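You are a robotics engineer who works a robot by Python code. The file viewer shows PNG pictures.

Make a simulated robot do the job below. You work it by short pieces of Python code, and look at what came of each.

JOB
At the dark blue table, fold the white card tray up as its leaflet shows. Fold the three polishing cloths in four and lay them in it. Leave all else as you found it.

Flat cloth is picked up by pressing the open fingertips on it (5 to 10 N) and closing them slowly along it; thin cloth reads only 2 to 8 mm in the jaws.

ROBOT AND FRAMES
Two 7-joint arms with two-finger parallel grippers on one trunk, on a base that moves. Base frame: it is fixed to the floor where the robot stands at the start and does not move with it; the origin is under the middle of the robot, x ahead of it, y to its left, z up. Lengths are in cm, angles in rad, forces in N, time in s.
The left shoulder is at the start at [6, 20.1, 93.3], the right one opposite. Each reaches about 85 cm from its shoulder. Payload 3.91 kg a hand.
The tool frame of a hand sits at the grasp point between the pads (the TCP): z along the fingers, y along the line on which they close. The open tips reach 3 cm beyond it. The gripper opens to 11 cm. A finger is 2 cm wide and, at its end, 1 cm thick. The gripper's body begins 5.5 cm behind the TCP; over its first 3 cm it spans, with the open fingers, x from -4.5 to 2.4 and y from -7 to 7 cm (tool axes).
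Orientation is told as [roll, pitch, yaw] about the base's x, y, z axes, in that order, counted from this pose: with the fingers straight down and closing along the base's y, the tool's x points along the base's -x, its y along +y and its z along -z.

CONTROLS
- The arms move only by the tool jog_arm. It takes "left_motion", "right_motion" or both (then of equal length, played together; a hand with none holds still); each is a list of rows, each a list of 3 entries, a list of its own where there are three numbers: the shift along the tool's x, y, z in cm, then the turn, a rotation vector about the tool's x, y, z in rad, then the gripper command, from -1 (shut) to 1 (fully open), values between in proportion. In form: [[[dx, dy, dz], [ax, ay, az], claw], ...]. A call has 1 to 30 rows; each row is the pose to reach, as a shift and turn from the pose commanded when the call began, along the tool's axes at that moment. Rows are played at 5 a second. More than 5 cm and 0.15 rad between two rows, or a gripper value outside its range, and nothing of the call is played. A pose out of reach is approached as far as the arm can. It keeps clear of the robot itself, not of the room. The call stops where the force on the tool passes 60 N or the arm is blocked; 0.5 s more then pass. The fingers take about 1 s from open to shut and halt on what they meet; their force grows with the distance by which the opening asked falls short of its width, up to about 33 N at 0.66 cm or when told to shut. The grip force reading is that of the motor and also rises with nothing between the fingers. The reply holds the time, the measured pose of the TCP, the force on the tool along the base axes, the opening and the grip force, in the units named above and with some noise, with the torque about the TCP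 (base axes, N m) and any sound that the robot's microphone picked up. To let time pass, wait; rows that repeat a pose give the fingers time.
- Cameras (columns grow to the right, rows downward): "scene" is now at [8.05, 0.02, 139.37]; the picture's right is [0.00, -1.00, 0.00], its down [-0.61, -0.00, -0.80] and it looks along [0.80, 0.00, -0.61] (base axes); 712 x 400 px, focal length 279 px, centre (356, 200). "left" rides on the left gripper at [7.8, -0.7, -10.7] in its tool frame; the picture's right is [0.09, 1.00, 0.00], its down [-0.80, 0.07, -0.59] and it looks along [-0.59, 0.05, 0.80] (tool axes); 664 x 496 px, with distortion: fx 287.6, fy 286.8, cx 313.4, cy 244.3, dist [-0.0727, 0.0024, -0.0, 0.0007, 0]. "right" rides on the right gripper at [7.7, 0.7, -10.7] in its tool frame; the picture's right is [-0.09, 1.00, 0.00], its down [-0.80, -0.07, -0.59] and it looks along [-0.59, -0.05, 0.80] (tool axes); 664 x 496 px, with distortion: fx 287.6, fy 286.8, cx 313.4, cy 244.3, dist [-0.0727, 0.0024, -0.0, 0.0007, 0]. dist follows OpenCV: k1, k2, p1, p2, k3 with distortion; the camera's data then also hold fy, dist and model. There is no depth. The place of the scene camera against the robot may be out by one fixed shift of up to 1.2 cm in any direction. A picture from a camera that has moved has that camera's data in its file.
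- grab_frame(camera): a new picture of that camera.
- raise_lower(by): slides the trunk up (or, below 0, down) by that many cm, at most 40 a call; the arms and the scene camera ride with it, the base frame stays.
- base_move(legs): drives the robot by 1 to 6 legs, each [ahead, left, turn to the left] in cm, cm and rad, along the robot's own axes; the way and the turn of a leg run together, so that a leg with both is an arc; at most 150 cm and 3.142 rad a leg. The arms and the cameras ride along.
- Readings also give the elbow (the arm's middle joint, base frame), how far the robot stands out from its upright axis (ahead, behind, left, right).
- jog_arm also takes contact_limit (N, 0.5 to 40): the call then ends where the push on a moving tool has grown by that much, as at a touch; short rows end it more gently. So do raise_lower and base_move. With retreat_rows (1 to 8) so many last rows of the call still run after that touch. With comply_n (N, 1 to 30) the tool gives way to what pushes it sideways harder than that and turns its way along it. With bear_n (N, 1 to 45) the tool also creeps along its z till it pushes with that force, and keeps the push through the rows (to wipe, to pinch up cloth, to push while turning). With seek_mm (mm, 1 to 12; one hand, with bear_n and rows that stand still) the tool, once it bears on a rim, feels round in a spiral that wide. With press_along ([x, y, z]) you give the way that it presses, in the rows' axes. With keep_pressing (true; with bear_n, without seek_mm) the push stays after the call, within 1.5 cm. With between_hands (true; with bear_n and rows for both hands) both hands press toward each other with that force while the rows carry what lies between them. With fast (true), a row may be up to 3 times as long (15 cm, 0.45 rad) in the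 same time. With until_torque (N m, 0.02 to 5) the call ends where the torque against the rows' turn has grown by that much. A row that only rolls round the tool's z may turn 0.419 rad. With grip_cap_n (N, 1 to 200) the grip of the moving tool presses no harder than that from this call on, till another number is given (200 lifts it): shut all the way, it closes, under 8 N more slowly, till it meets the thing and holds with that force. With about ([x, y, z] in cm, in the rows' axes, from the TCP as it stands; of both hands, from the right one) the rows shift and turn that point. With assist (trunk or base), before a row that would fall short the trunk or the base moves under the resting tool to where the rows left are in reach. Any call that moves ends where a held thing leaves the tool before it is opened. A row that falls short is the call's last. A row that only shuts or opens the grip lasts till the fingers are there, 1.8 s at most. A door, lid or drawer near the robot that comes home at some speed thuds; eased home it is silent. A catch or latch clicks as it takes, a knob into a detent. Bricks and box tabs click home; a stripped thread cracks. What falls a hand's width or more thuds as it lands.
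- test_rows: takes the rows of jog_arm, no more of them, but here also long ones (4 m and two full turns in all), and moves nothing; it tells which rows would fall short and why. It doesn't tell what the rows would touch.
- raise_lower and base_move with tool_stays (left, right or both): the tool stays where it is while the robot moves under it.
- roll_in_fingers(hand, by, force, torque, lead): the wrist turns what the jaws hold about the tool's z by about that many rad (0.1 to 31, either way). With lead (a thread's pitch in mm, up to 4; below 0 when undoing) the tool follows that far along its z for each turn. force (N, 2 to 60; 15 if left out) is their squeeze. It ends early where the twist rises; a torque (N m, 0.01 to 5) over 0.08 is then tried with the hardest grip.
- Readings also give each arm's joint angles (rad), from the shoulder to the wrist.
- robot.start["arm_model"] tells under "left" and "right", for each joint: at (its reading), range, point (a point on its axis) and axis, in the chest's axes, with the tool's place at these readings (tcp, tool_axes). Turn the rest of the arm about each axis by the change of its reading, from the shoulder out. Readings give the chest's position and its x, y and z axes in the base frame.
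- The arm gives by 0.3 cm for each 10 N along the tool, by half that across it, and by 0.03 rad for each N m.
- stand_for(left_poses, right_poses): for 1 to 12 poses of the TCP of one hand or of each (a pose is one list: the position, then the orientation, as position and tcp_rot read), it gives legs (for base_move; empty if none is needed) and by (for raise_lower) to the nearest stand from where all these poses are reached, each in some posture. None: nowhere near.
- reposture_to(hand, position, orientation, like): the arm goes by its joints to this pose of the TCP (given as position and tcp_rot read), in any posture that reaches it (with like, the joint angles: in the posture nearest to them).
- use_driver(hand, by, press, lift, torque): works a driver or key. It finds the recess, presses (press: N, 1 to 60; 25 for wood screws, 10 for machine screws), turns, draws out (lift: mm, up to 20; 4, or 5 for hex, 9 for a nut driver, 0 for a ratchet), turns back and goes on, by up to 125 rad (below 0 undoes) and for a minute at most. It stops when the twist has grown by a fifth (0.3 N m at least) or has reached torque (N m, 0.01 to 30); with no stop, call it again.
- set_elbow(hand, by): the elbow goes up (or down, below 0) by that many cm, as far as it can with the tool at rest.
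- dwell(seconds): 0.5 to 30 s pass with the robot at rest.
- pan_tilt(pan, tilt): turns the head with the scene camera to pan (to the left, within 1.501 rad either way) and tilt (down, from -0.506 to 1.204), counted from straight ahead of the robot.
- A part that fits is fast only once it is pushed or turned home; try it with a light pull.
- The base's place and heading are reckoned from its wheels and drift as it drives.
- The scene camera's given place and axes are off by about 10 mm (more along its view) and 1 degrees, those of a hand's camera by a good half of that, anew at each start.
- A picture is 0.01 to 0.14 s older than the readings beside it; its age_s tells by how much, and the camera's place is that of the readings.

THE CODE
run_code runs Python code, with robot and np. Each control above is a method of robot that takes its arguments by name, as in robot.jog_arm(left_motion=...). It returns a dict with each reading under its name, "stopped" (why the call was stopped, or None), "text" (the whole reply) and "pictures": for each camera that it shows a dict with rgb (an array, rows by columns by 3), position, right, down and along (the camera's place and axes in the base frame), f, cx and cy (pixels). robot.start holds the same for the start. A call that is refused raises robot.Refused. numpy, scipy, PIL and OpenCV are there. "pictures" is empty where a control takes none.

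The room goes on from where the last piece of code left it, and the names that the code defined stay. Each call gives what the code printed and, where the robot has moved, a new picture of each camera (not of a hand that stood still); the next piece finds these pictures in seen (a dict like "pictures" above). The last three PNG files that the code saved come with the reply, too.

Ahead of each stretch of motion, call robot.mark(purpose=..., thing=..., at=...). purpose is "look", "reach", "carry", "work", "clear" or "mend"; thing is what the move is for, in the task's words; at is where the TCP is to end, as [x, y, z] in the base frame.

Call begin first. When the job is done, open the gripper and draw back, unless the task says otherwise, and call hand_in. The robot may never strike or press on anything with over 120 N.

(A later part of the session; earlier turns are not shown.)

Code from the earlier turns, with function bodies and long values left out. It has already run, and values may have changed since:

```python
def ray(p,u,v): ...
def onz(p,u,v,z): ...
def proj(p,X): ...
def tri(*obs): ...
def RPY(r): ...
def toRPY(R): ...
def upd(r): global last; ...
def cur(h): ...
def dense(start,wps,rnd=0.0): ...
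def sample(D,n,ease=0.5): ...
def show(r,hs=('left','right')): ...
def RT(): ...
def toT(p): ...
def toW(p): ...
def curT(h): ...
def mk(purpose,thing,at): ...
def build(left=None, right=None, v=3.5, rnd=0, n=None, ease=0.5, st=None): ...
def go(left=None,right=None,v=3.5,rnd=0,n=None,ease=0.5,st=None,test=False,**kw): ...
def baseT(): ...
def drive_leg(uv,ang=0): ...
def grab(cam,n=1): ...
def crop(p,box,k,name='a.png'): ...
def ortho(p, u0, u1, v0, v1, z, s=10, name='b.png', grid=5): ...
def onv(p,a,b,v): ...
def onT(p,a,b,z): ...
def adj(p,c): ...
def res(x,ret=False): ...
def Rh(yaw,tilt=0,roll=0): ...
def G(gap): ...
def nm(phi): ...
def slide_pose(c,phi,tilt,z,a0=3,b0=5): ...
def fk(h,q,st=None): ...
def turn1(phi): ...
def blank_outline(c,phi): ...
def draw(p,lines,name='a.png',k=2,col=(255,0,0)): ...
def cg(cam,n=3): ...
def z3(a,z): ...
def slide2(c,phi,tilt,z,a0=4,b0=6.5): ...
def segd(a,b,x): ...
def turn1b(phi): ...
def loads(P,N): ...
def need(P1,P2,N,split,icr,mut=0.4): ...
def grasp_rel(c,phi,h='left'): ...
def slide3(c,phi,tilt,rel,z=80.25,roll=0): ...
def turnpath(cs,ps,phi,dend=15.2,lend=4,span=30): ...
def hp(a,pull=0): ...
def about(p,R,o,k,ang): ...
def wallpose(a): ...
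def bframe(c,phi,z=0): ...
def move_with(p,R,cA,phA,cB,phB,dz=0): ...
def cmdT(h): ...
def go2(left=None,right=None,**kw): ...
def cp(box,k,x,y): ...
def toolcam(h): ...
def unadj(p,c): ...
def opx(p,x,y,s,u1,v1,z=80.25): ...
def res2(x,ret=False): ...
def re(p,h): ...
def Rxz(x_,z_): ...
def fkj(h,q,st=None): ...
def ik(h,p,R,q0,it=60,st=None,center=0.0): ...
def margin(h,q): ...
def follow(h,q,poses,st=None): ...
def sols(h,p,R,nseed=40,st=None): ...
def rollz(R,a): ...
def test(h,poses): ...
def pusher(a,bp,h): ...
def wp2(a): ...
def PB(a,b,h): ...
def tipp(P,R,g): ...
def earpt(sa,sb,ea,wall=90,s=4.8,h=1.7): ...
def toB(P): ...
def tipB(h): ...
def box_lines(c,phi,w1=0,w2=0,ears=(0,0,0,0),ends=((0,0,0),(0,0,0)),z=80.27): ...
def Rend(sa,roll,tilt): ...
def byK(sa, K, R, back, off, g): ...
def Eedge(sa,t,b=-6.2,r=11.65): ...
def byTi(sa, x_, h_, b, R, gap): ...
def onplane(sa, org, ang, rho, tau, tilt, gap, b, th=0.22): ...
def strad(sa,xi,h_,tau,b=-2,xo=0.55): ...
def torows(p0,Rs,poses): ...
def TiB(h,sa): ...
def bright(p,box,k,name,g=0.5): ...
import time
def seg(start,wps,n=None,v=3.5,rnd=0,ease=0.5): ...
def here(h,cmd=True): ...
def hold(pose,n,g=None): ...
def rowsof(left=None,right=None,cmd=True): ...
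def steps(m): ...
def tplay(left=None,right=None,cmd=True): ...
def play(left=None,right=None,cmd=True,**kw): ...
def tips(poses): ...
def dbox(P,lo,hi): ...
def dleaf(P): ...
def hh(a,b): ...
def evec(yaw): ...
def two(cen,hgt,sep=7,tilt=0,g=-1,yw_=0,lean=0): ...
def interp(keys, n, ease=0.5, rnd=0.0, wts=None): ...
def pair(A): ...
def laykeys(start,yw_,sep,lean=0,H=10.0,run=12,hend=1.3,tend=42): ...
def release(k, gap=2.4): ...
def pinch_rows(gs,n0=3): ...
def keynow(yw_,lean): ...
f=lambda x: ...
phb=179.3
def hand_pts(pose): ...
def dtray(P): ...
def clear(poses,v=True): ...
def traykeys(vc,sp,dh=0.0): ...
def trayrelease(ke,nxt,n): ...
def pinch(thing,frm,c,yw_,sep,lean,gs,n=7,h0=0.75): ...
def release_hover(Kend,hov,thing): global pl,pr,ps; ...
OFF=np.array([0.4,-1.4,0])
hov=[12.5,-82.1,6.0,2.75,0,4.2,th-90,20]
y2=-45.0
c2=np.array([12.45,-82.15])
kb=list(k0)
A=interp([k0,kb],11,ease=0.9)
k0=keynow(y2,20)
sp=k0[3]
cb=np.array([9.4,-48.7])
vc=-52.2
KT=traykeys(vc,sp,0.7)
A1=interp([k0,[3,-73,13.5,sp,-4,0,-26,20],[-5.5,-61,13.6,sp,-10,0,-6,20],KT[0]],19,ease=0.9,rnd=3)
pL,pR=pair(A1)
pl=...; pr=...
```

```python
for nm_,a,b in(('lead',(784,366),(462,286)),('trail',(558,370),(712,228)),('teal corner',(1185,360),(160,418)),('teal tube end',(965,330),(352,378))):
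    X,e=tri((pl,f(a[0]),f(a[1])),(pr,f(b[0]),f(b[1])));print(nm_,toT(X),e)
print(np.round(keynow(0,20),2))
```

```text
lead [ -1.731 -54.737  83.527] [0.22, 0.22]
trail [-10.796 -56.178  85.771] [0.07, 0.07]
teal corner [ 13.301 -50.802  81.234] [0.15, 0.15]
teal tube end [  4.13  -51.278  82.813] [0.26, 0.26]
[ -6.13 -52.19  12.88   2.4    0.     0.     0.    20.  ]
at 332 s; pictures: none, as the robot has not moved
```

```python
OFF=np.array([0.5,-1.4,0]);vc=-52.6
KT=traykeys(vc,sp,0.6);KT[-2][0]+=0.5;KT[-1][0]+=0.4;KT[-1][4]=KT[-2][4]=-10;KT[0][1]=-52.2
A2=interp(KT,22,ease=0.6,rnd=1.0)
pL,pR=pair(A2);o1=clear(pL);o2=clear(pR)
if min(o1[:,2:].min(),o2[:,2:].min())>0.7 and tplay(left=pL,right=pR,cmd=False):
    r=play(left=pL,right=pR,cmd=False)
    pl=cg('left',4);pr=cg('right',4);ps=cg('scene',5)
    crop(pl,(60,20,520,330),3,'a.png');crop(pr,(140,20,600,330),3,'b.png');crop(ps,(230,250,360,380),8,'c.png')
```

```text
body-table 8.0  fingers-table 1.7  leaflet 1.1  tray 2.4 [21 21 21 21]
body-table 8.0  fingers-table 1.7  leaflet 1.1  tray 0.7 [21 21 21 21]
{'left_motion': (22, np.float64(1.4), np.float64(0.028)), 'right_motion': (22, np.float64(1.4), np.float64(0.028))}
every row is in reach
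t 336.5 stopped: None
  left T [ 13.098 -49.318  85.03 ] rpyT [-0.188 -0.344 -1.509] F [ 0.289 -0.081 -0.1  ] gap 0.32 32.8 q [0.349, 0.944, 0.538, 1.414, -0.478, 1.087, -1.213]
  right T [ 13.085 -56.002  85.1  ] rpyT [ 0.182 -0.342  1.507] F [ 0.385 -0.108  0.   ] gap 0.23 33.2 q [-0.232, 1.14, 0.288, 1.199, -0.241, 0.983, -0.988]
  > left joints allow a turn about the tool's z of: [2.094, -5.061]
  > right joints allow a turn about the tool's z of: [4.538, -2.269]
at 336 s; pictures: scene, right, left, a.png, b.png, c.png
```

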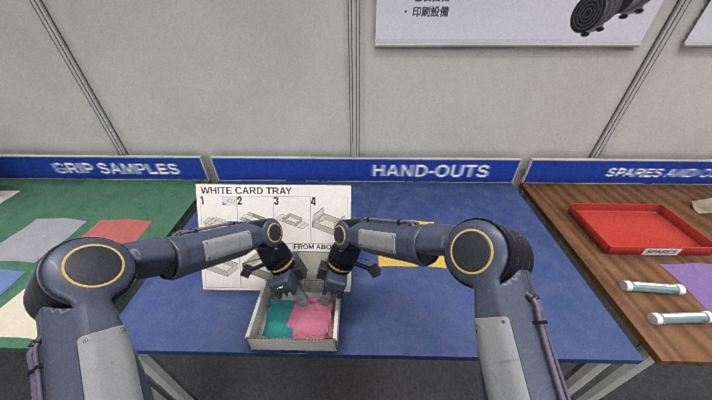

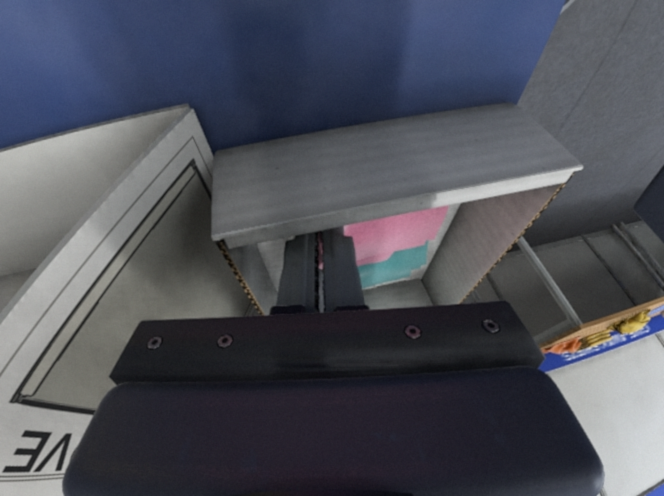

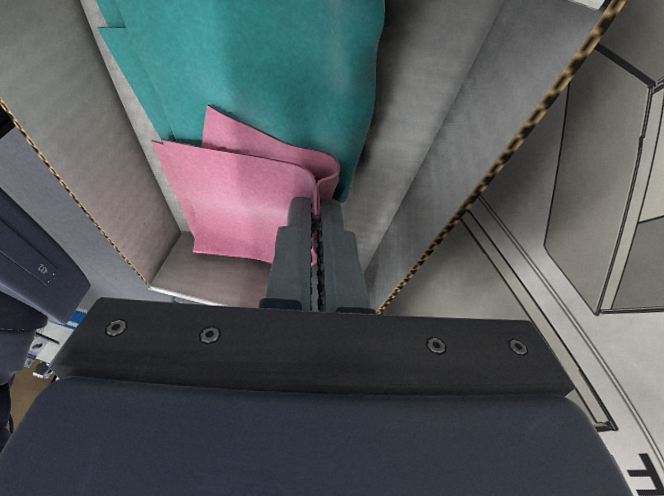

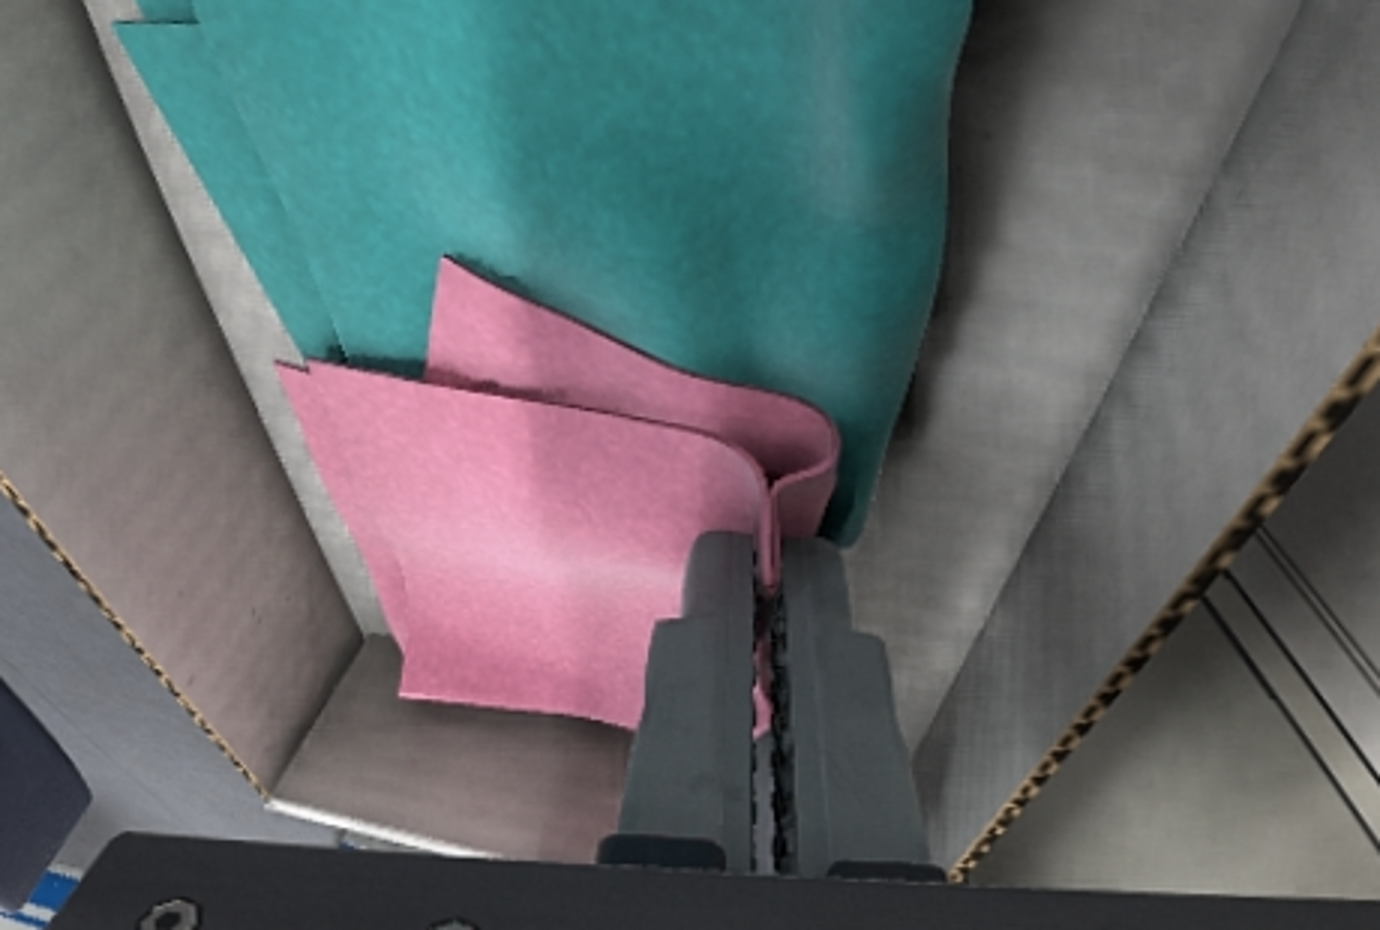

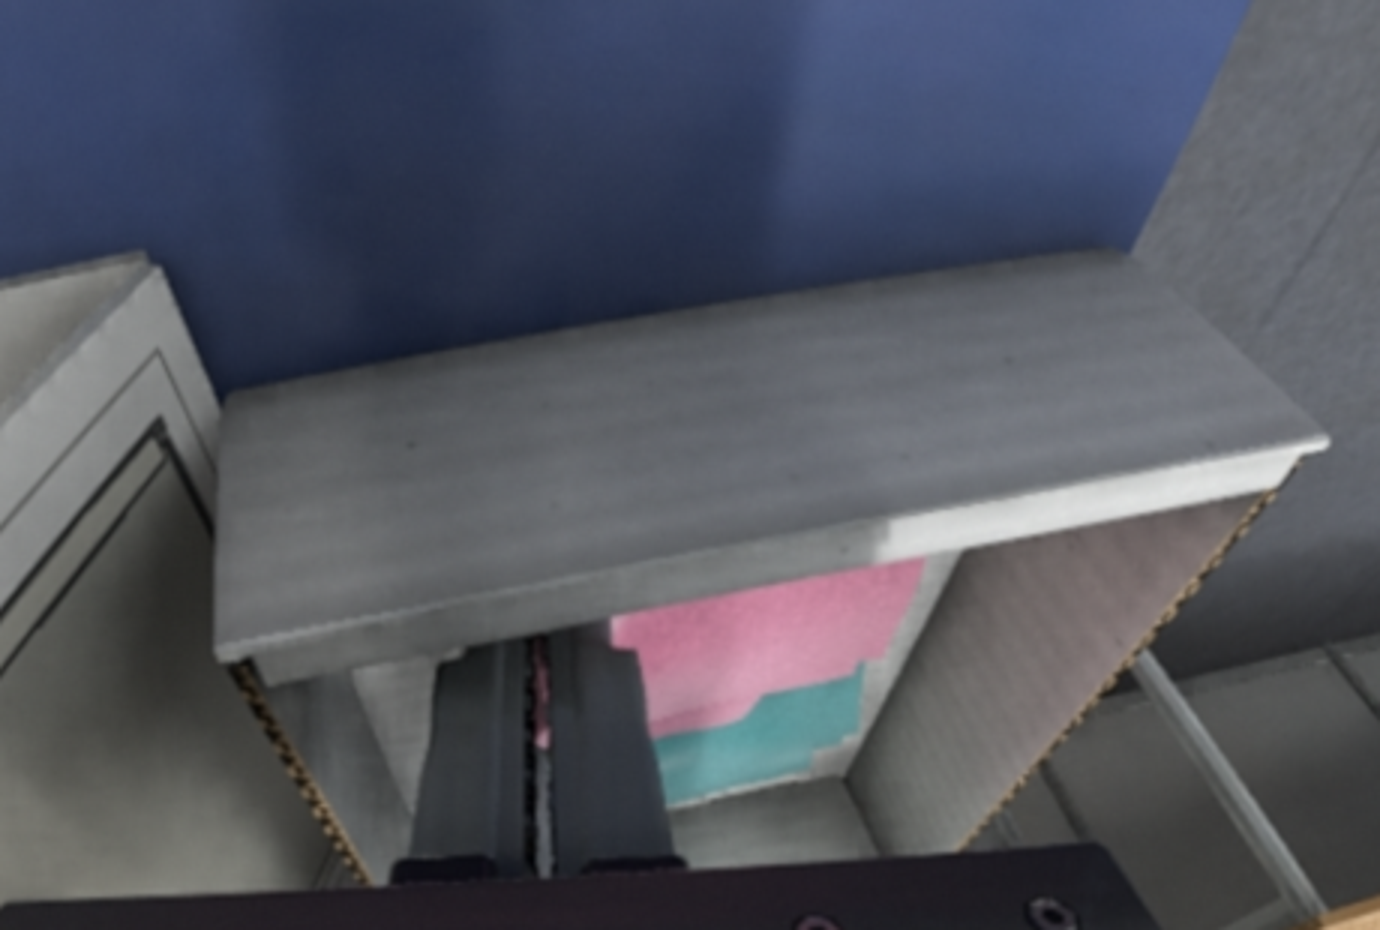

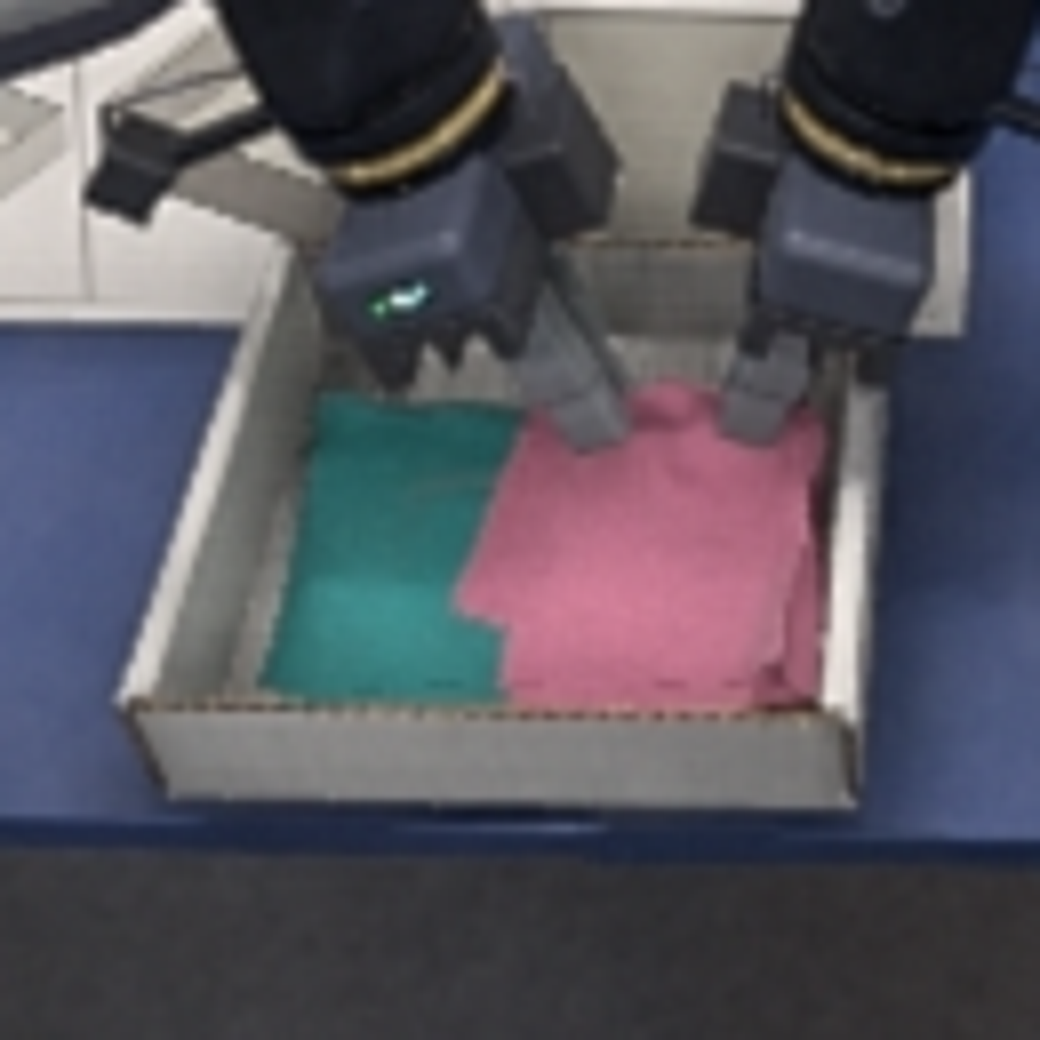

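```python
def lp(x,y): return (60+(x-1)/3,20+(y-1)/3)
def rp(x,y): return (140+(x-1)/3,20+(y-1)/3)
def sp_(x,y): return (230+(x-3.5)/8,250+(y-3.5)/8)
print('lower',[toT(X) if i==0 else X for i,X in enumerate(tri((pl,*lp(444,256)),(ps,*sp_(455,606))))])
print('lower r',[toT(X) if i==0 else X for i,X in enumerate(tri((pl,*lp(444,256)),(pr,*rp(745,718))))])
print('upper',[toT(X) if i==0 else X for i,X in enumerate(tri((pl,*lp(308,362)),(pr,*rp(862,678))))])
print('upper2',[toT(X) if i==0 else X for i,X in enumerate(tri((pl,*lp(275,362)),(pr,*rp(884,657))))])
print('upper tube',[toT(X) if i==0 else X for i,X in enumerate(tri((pl,*lp(400,697)),(ps,*sp_(762,670))))])
print('loop',onT(pl,*lp(840,440),82.0))
print(np.round(keynow(0,20),2))
```

```text
lower [array([  7.176, -45.949,  81.09 ]), [0.08, 0.08]]
lower r [array([  6.978, -46.194,  80.882]), [0.1, 0.1]]
upper [array([  4.272, -48.251,  81.498]), [0.16, 0.16]]
upper2 [array([  3.508, -48.543,  81.251]), [0.05, 0.05]]
upper tube [array([  4.382, -56.126,  82.944]), [0.31, 0.31]]
loop [ 13.469 -47.22   82.   ]
[ 12.6  -52.66   2.22   2.32   0.     0.     0.    20.  ]
at 336 s; pictures: none, as the robot has not moved
```

```python
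def traykeys(vc,sp,dh=0.0):
    u0=cb[0]-8.0
    return [[u0+x,vc,h_,sp,t,0,0,20] for x,h_,t in((-7.0,13.0,-14),(-4.5,12.0,-20),(-1,10.0,-22),(2.5,7.0+dh*0.3,-22),(4.6,4.0+dh,-22),(6.2,2.8+dh,-20),(8.5,2.5+dh,-16),(10.6,2.2+dh,-11),(11.2,1.65+dh,-10))]
ke=list(KT[-1]);vc=-52.6
KT=traykeys(vc,sp,0.6)
A1=interp([ke,[11.5,vc,9,sp,-8,0,0,20],[8.5,vc,15.4,sp,-6,0,0,20],[-1,vc,15.6,sp,-8,0,0,20],[-5.2,vc,14.8,sp,-12,0,0,20],KT[0]],18,ease=0.8,rnd=1.5)
A2=interp(KT,26,ease=0.5,rnd=0.8)
ok=True
for A in(A1,A2):
    pL,pR=pair(A);o1=clear(pL);o2=clear(pR);ok&=min(o1[:,2:].min(),o2[:,2:].min())>0.65
pL,pR=pair(A1)
if ok and tplay(left=pL,right=pR,cmd=False):
    mk('mend','pink polishing cloth (lay it again, halves even)',pair([KT[-1]])[0][0][0])
    r=play(left=pL,right=pR,cmd=False)
    pl=cg('left',3);pr=cg('right',3)
    crop(pl,(150,0,664,330),3,'a.png');crop(pr,(0,40,460,330),3,'b.png')
```

```text
body-table 8.6  fingers-table 2.2  leaflet 1.5  tray 2.6 [0 0 0 0]
body-table 8.6  fingers-table 2.2  leaflet 1.5  tray 0.9 [0 0 0 0]
body-table 7.8  fingers-table 1.7  leaflet 1.2  tray 2.2 [18 25 25 13]
body-table 7.8  fingers-table 1.7  leaflet 1.2  tray 0.7 [18 25 25 25]
{'left_motion': (18, np.float64(2.35), np.float64(0.026)), 'right_motion': (18, np.float64(2.35), np.float64(0.026))}
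every row is in reach
t 340.5 stopped: None
  left T [ -4.916 -49.196  95.74 ] rpyT [-0.255 -0.339 -1.486] F [ 0.289 -0.081  0.   ] gap 0.32 32.9 q [0.527, 0.377, 0.714, 2.025, -0.225, 1.061, -1.176]
  right T [ -4.927 -56.058  95.86 ] rpyT [ 0.253 -0.339  1.483] F [ 0.632  0.031 -0.1  ] gap 0.23 32.9 q [-0.339, 0.675, 0.386, 1.801, -0.12, 0.88, -0.74]
  > left joints allow a turn about the tool's z of: [2.793, -4.538]
  > right joints allow a turn about the tool's z of: [4.712, -2.967]
at 341 s; pictures: scene, right, left, a.png, b.png
```

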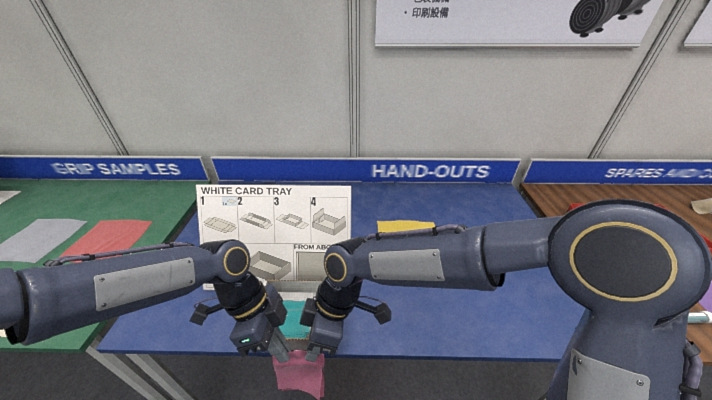

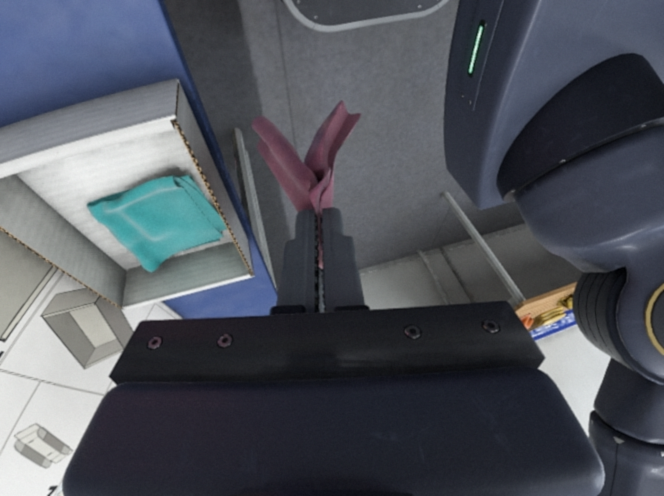

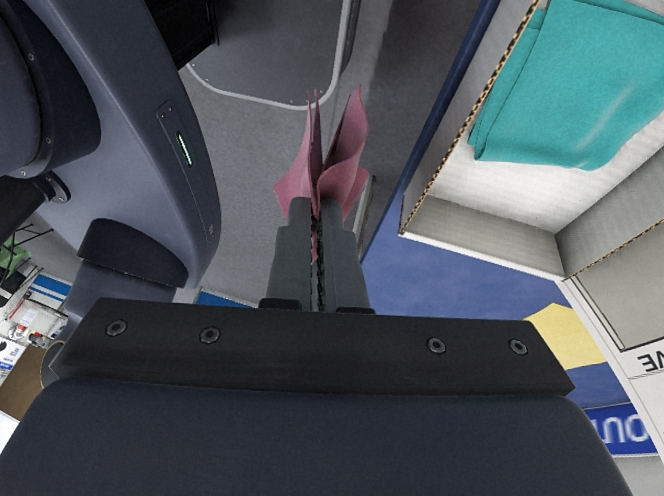

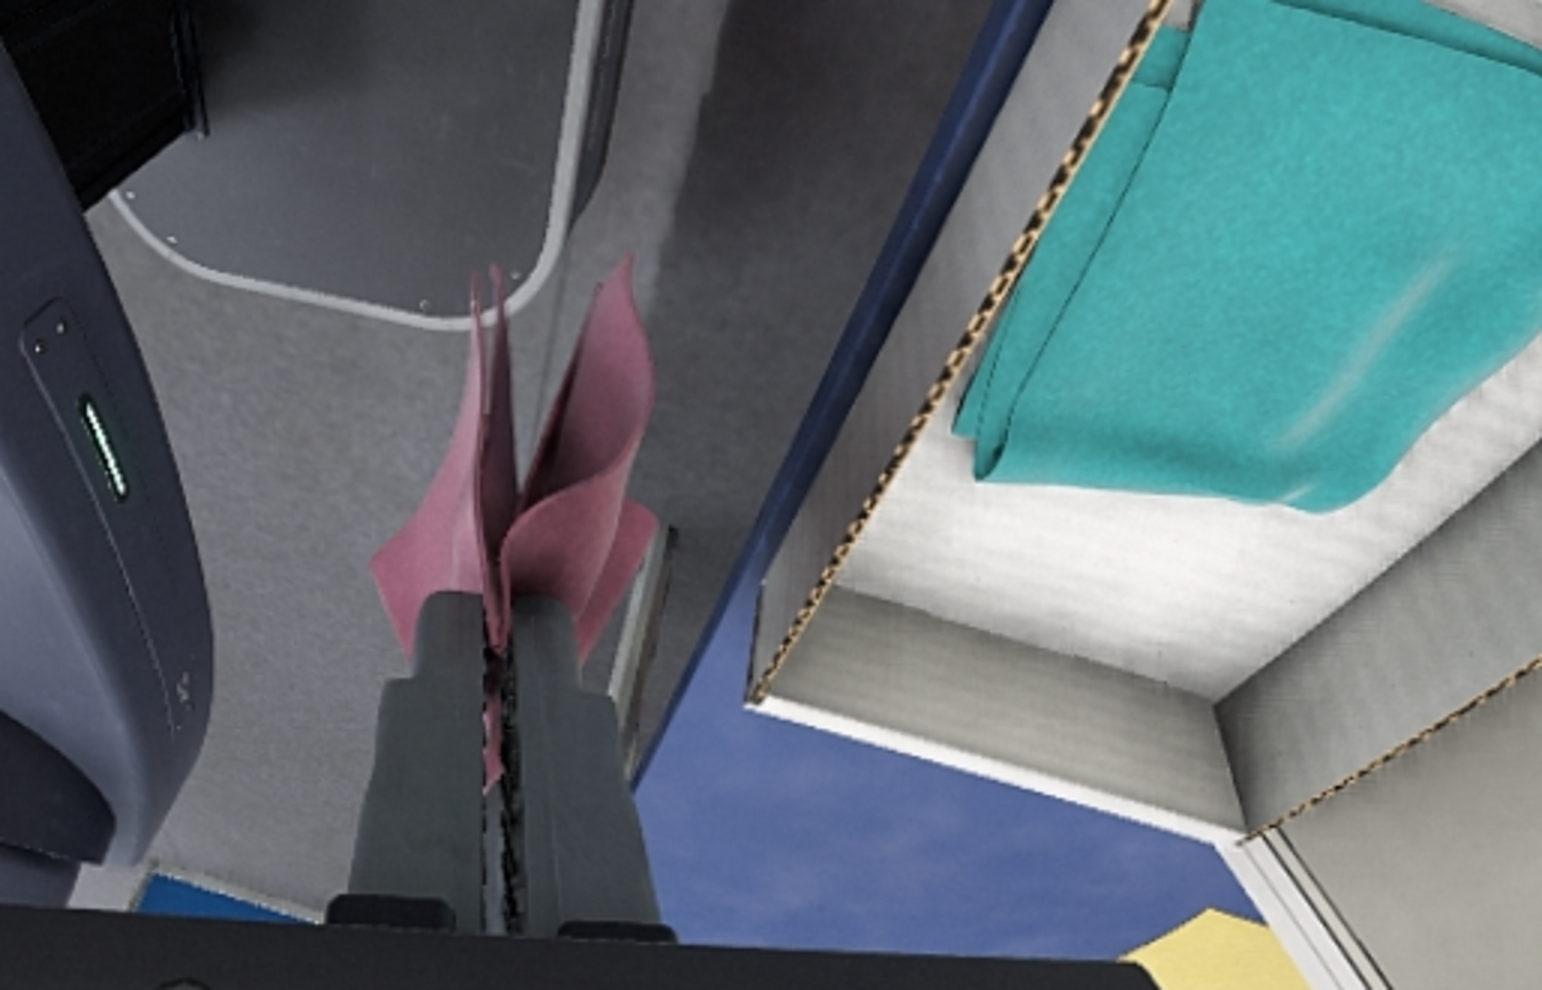

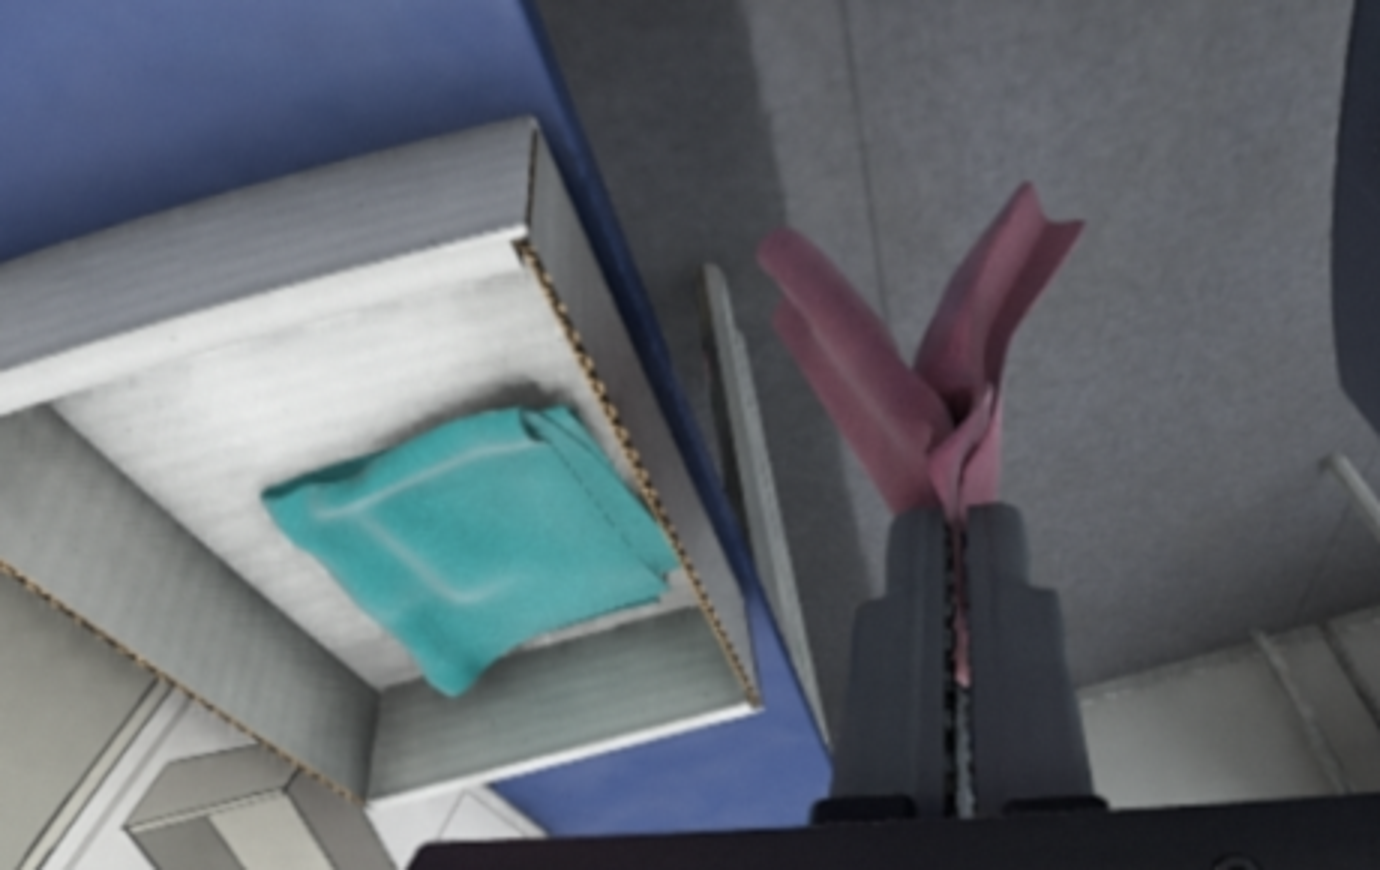

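```python
print(np.round(A2[:,[0,2,4]],1).tolist())
pL,pR=pair(A2[:16])
r=play(left=pL,right=pR,cmd=False)
pl=cg('left',3);pr=cg('right',3);ps=cg('scene',4)
crop(pl,(100,20,560,330),3,'a.png');crop(pr,(100,20,560,330),3,'b.png');crop(ps,(230,250,360,380),8,'c.png')
```

```text
[[-5.2, 12.8, -14.9], [-4.8, 12.7, -16.0], [-4.2, 12.5, -17.3], [-3.6, 12.2, -18.7], [-3.0, 11.9, -19.9], [-2.2, 11.5, -20.5], [-1.4, 11.1, -20.9], [-0.6, 10.6, -21.4], [0.3, 10.0, -21.9], [1.1, 9.4, -22.0], [2.0, 8.7, -22.0], [2.9, 8.0, -22.0], [3.7, 7.3, -22.0], [4.5, 6.5, -22.0], [5.2, 5.6, -22.0], [5.9, 4.8, -21.9], [6.7, 4.1, -21.1], [7.5, 3.5, -20.1], [8.4, 3.3, -18.7], [9.2, 3.2, -17.2], [10.0, 3.1, -15.7], [10.7, 3.0, -14.2], [11.3, 2.9, -12.7], [11.8, 2.8, -11.5], [12.3, 2.5, -10.6], [12.6, 2.2, -10.0]]
t 344.7 stopped: None
  left T [  6.922 -49.084  87.43 ] rpyT [-0.405 -0.323 -1.437] F [ 0.208 -0.37   0.1  ] gap 0.32 33.2 q [0.372, 0.871, 0.545, 1.52, -0.38, 1.234, -1.161]
  right T [  6.922 -55.948  87.34 ] rpyT [ 0.408 -0.323  1.436] F [ 0.385 -0.108 -0.1  ] gap 0.23 33.1 q [-0.22, 1.086, 0.33, 1.302, -0.14, 1.108, -0.934]
  > left joints allow a turn about the tool's z of: [2.269, -5.236]
  > right joints allow a turn about the tool's z of: [4.538, -2.443]
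at 345 s; pictures: scene, right, left, a.png, b.png, c.png
```

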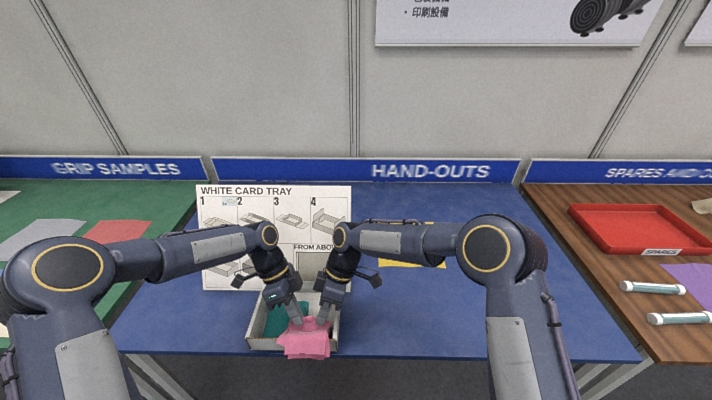

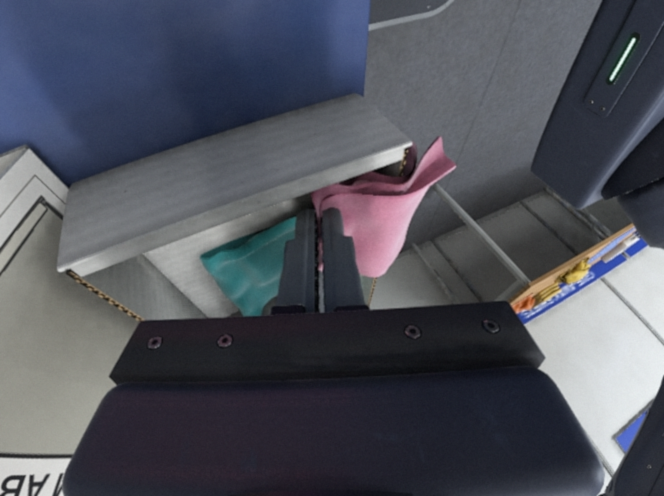

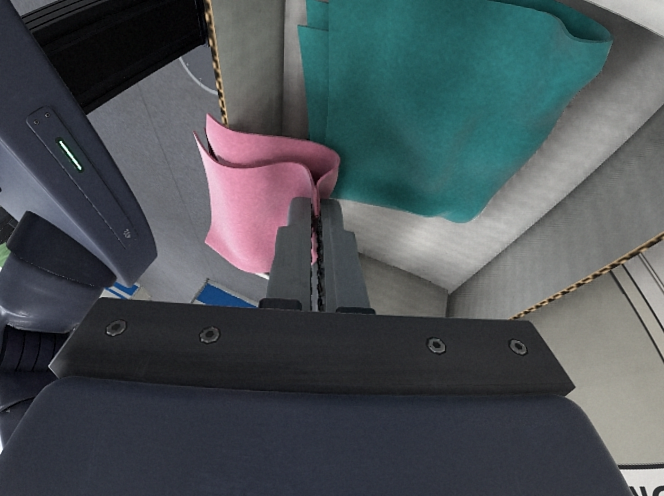

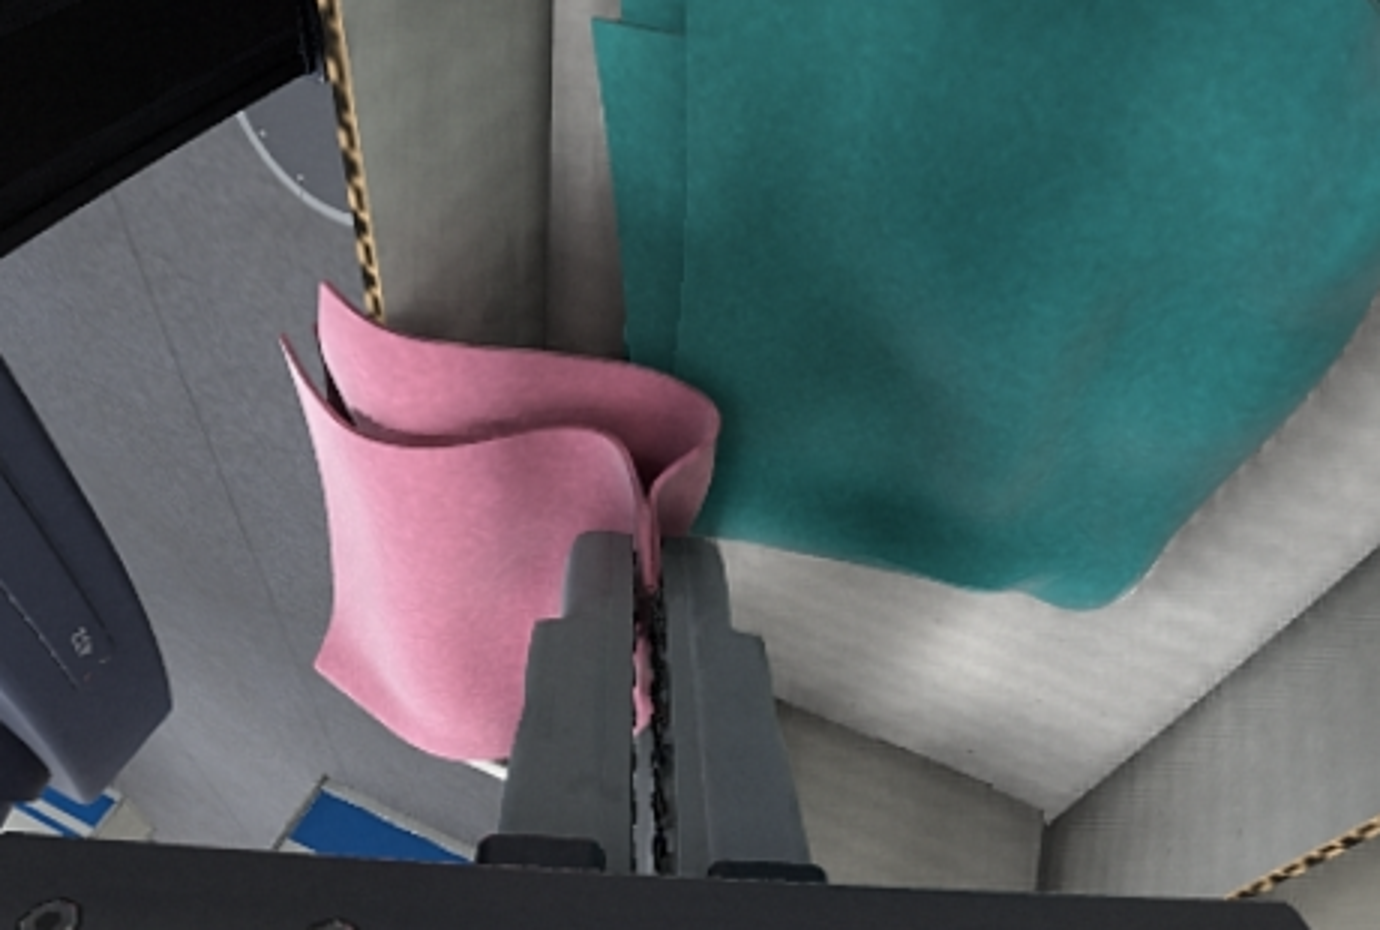

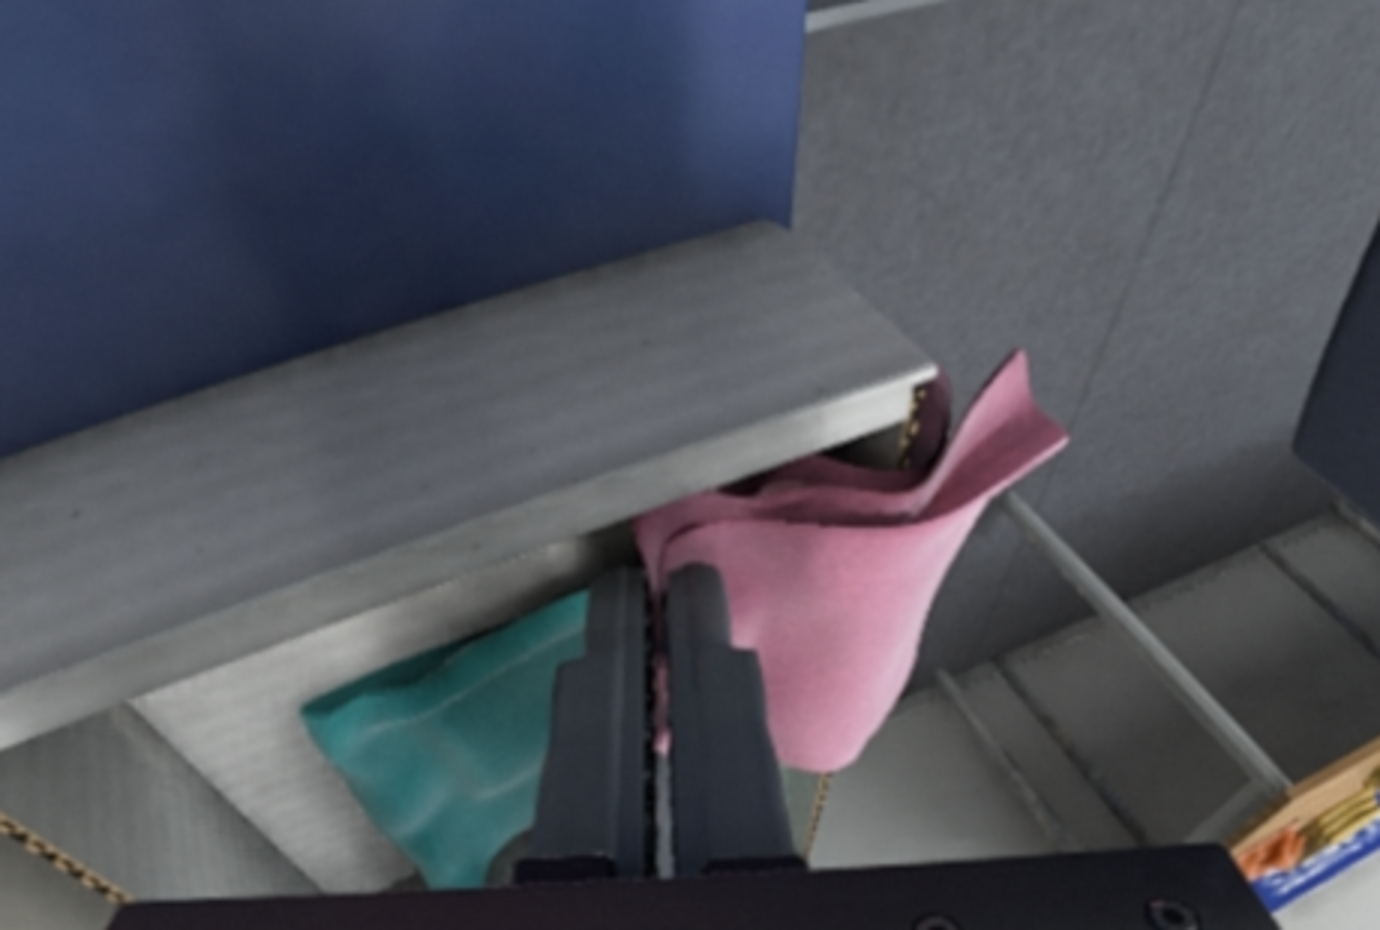

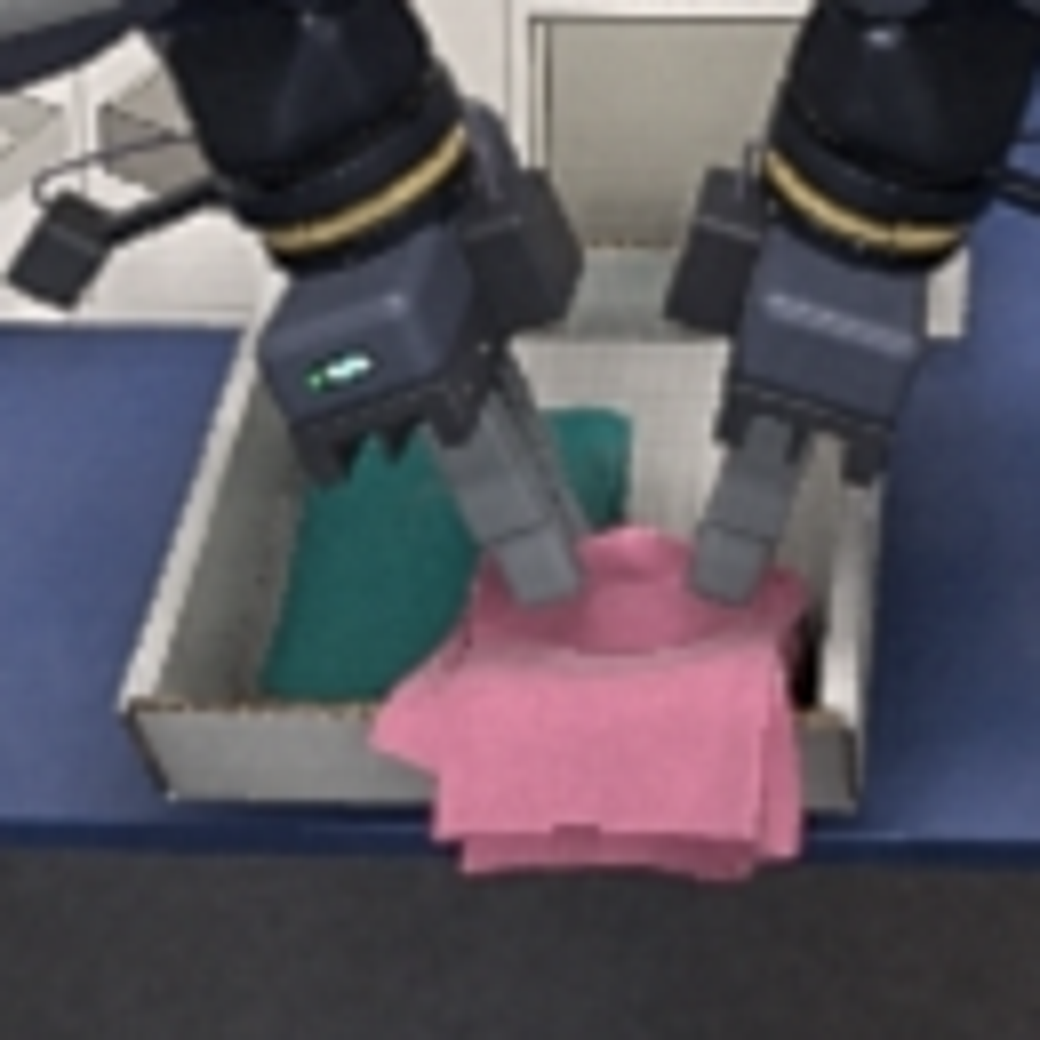

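```python
kk=list(A2[15]);kh=[7.5,vc,15.0,sp,0,0,0,20]
A=interp([kk,[6.5,vc,10,sp,-12,0,0,20],kh],9,ease=0.9,rnd=1)
pL,pR=pair(A)
pR=pR+hold(pR[-1],2,G(3.0))
if tplay(left=pL,right=pR,cmd=False):
    mk('mend','pink polishing cloth (grip the fold anew, halves even)',pR[-1][0])
    r=play(left=pL,right=pR,cmd=False)
    time.sleep(1.0)
    pl=cg('left',3);pr=cg('right',3);ps=cg('scene',4)
    crop(pl,(160,40,480,330),4,'a.png');crop(pr,(160,40,480,330),4,'b.png');crop(ps,(240,230,370,360),8,'c.png')
```

```text
{'left_motion': (11, np.float64(1.75), np.float64(0.066)), 'right_motion': (11, np.float64(1.75), np.float64(0.066))}
every row is in reach
t 347.7 stopped: None
  left T [  7.526 -49.264  97.95 ] rpyT [-0.003 -0.351 -1.568] F [ 0.262 -0.177  0.   ] gap 0.32 33.0 q [0.428, 0.529, 0.693, 1.703, -0.382, 1.047, -1.175]
  right T [  7.532 -55.994  97.91 ] rpyT [ 0.002 -0.351  1.57 ] F [ 0.455 -0.231 -0.2  ] gap 3.04 0.0 q [-0.344, 0.763, 0.307, 1.492, -0.264, 0.927, -0.843]
  > left joints allow a turn about the tool's z of: [2.443, -5.411]
  > right joints allow a turn about the tool's z of: [4.712, -2.618]
at 350 s; pictures: scene, right, left, a.png, b.png, c.png
```

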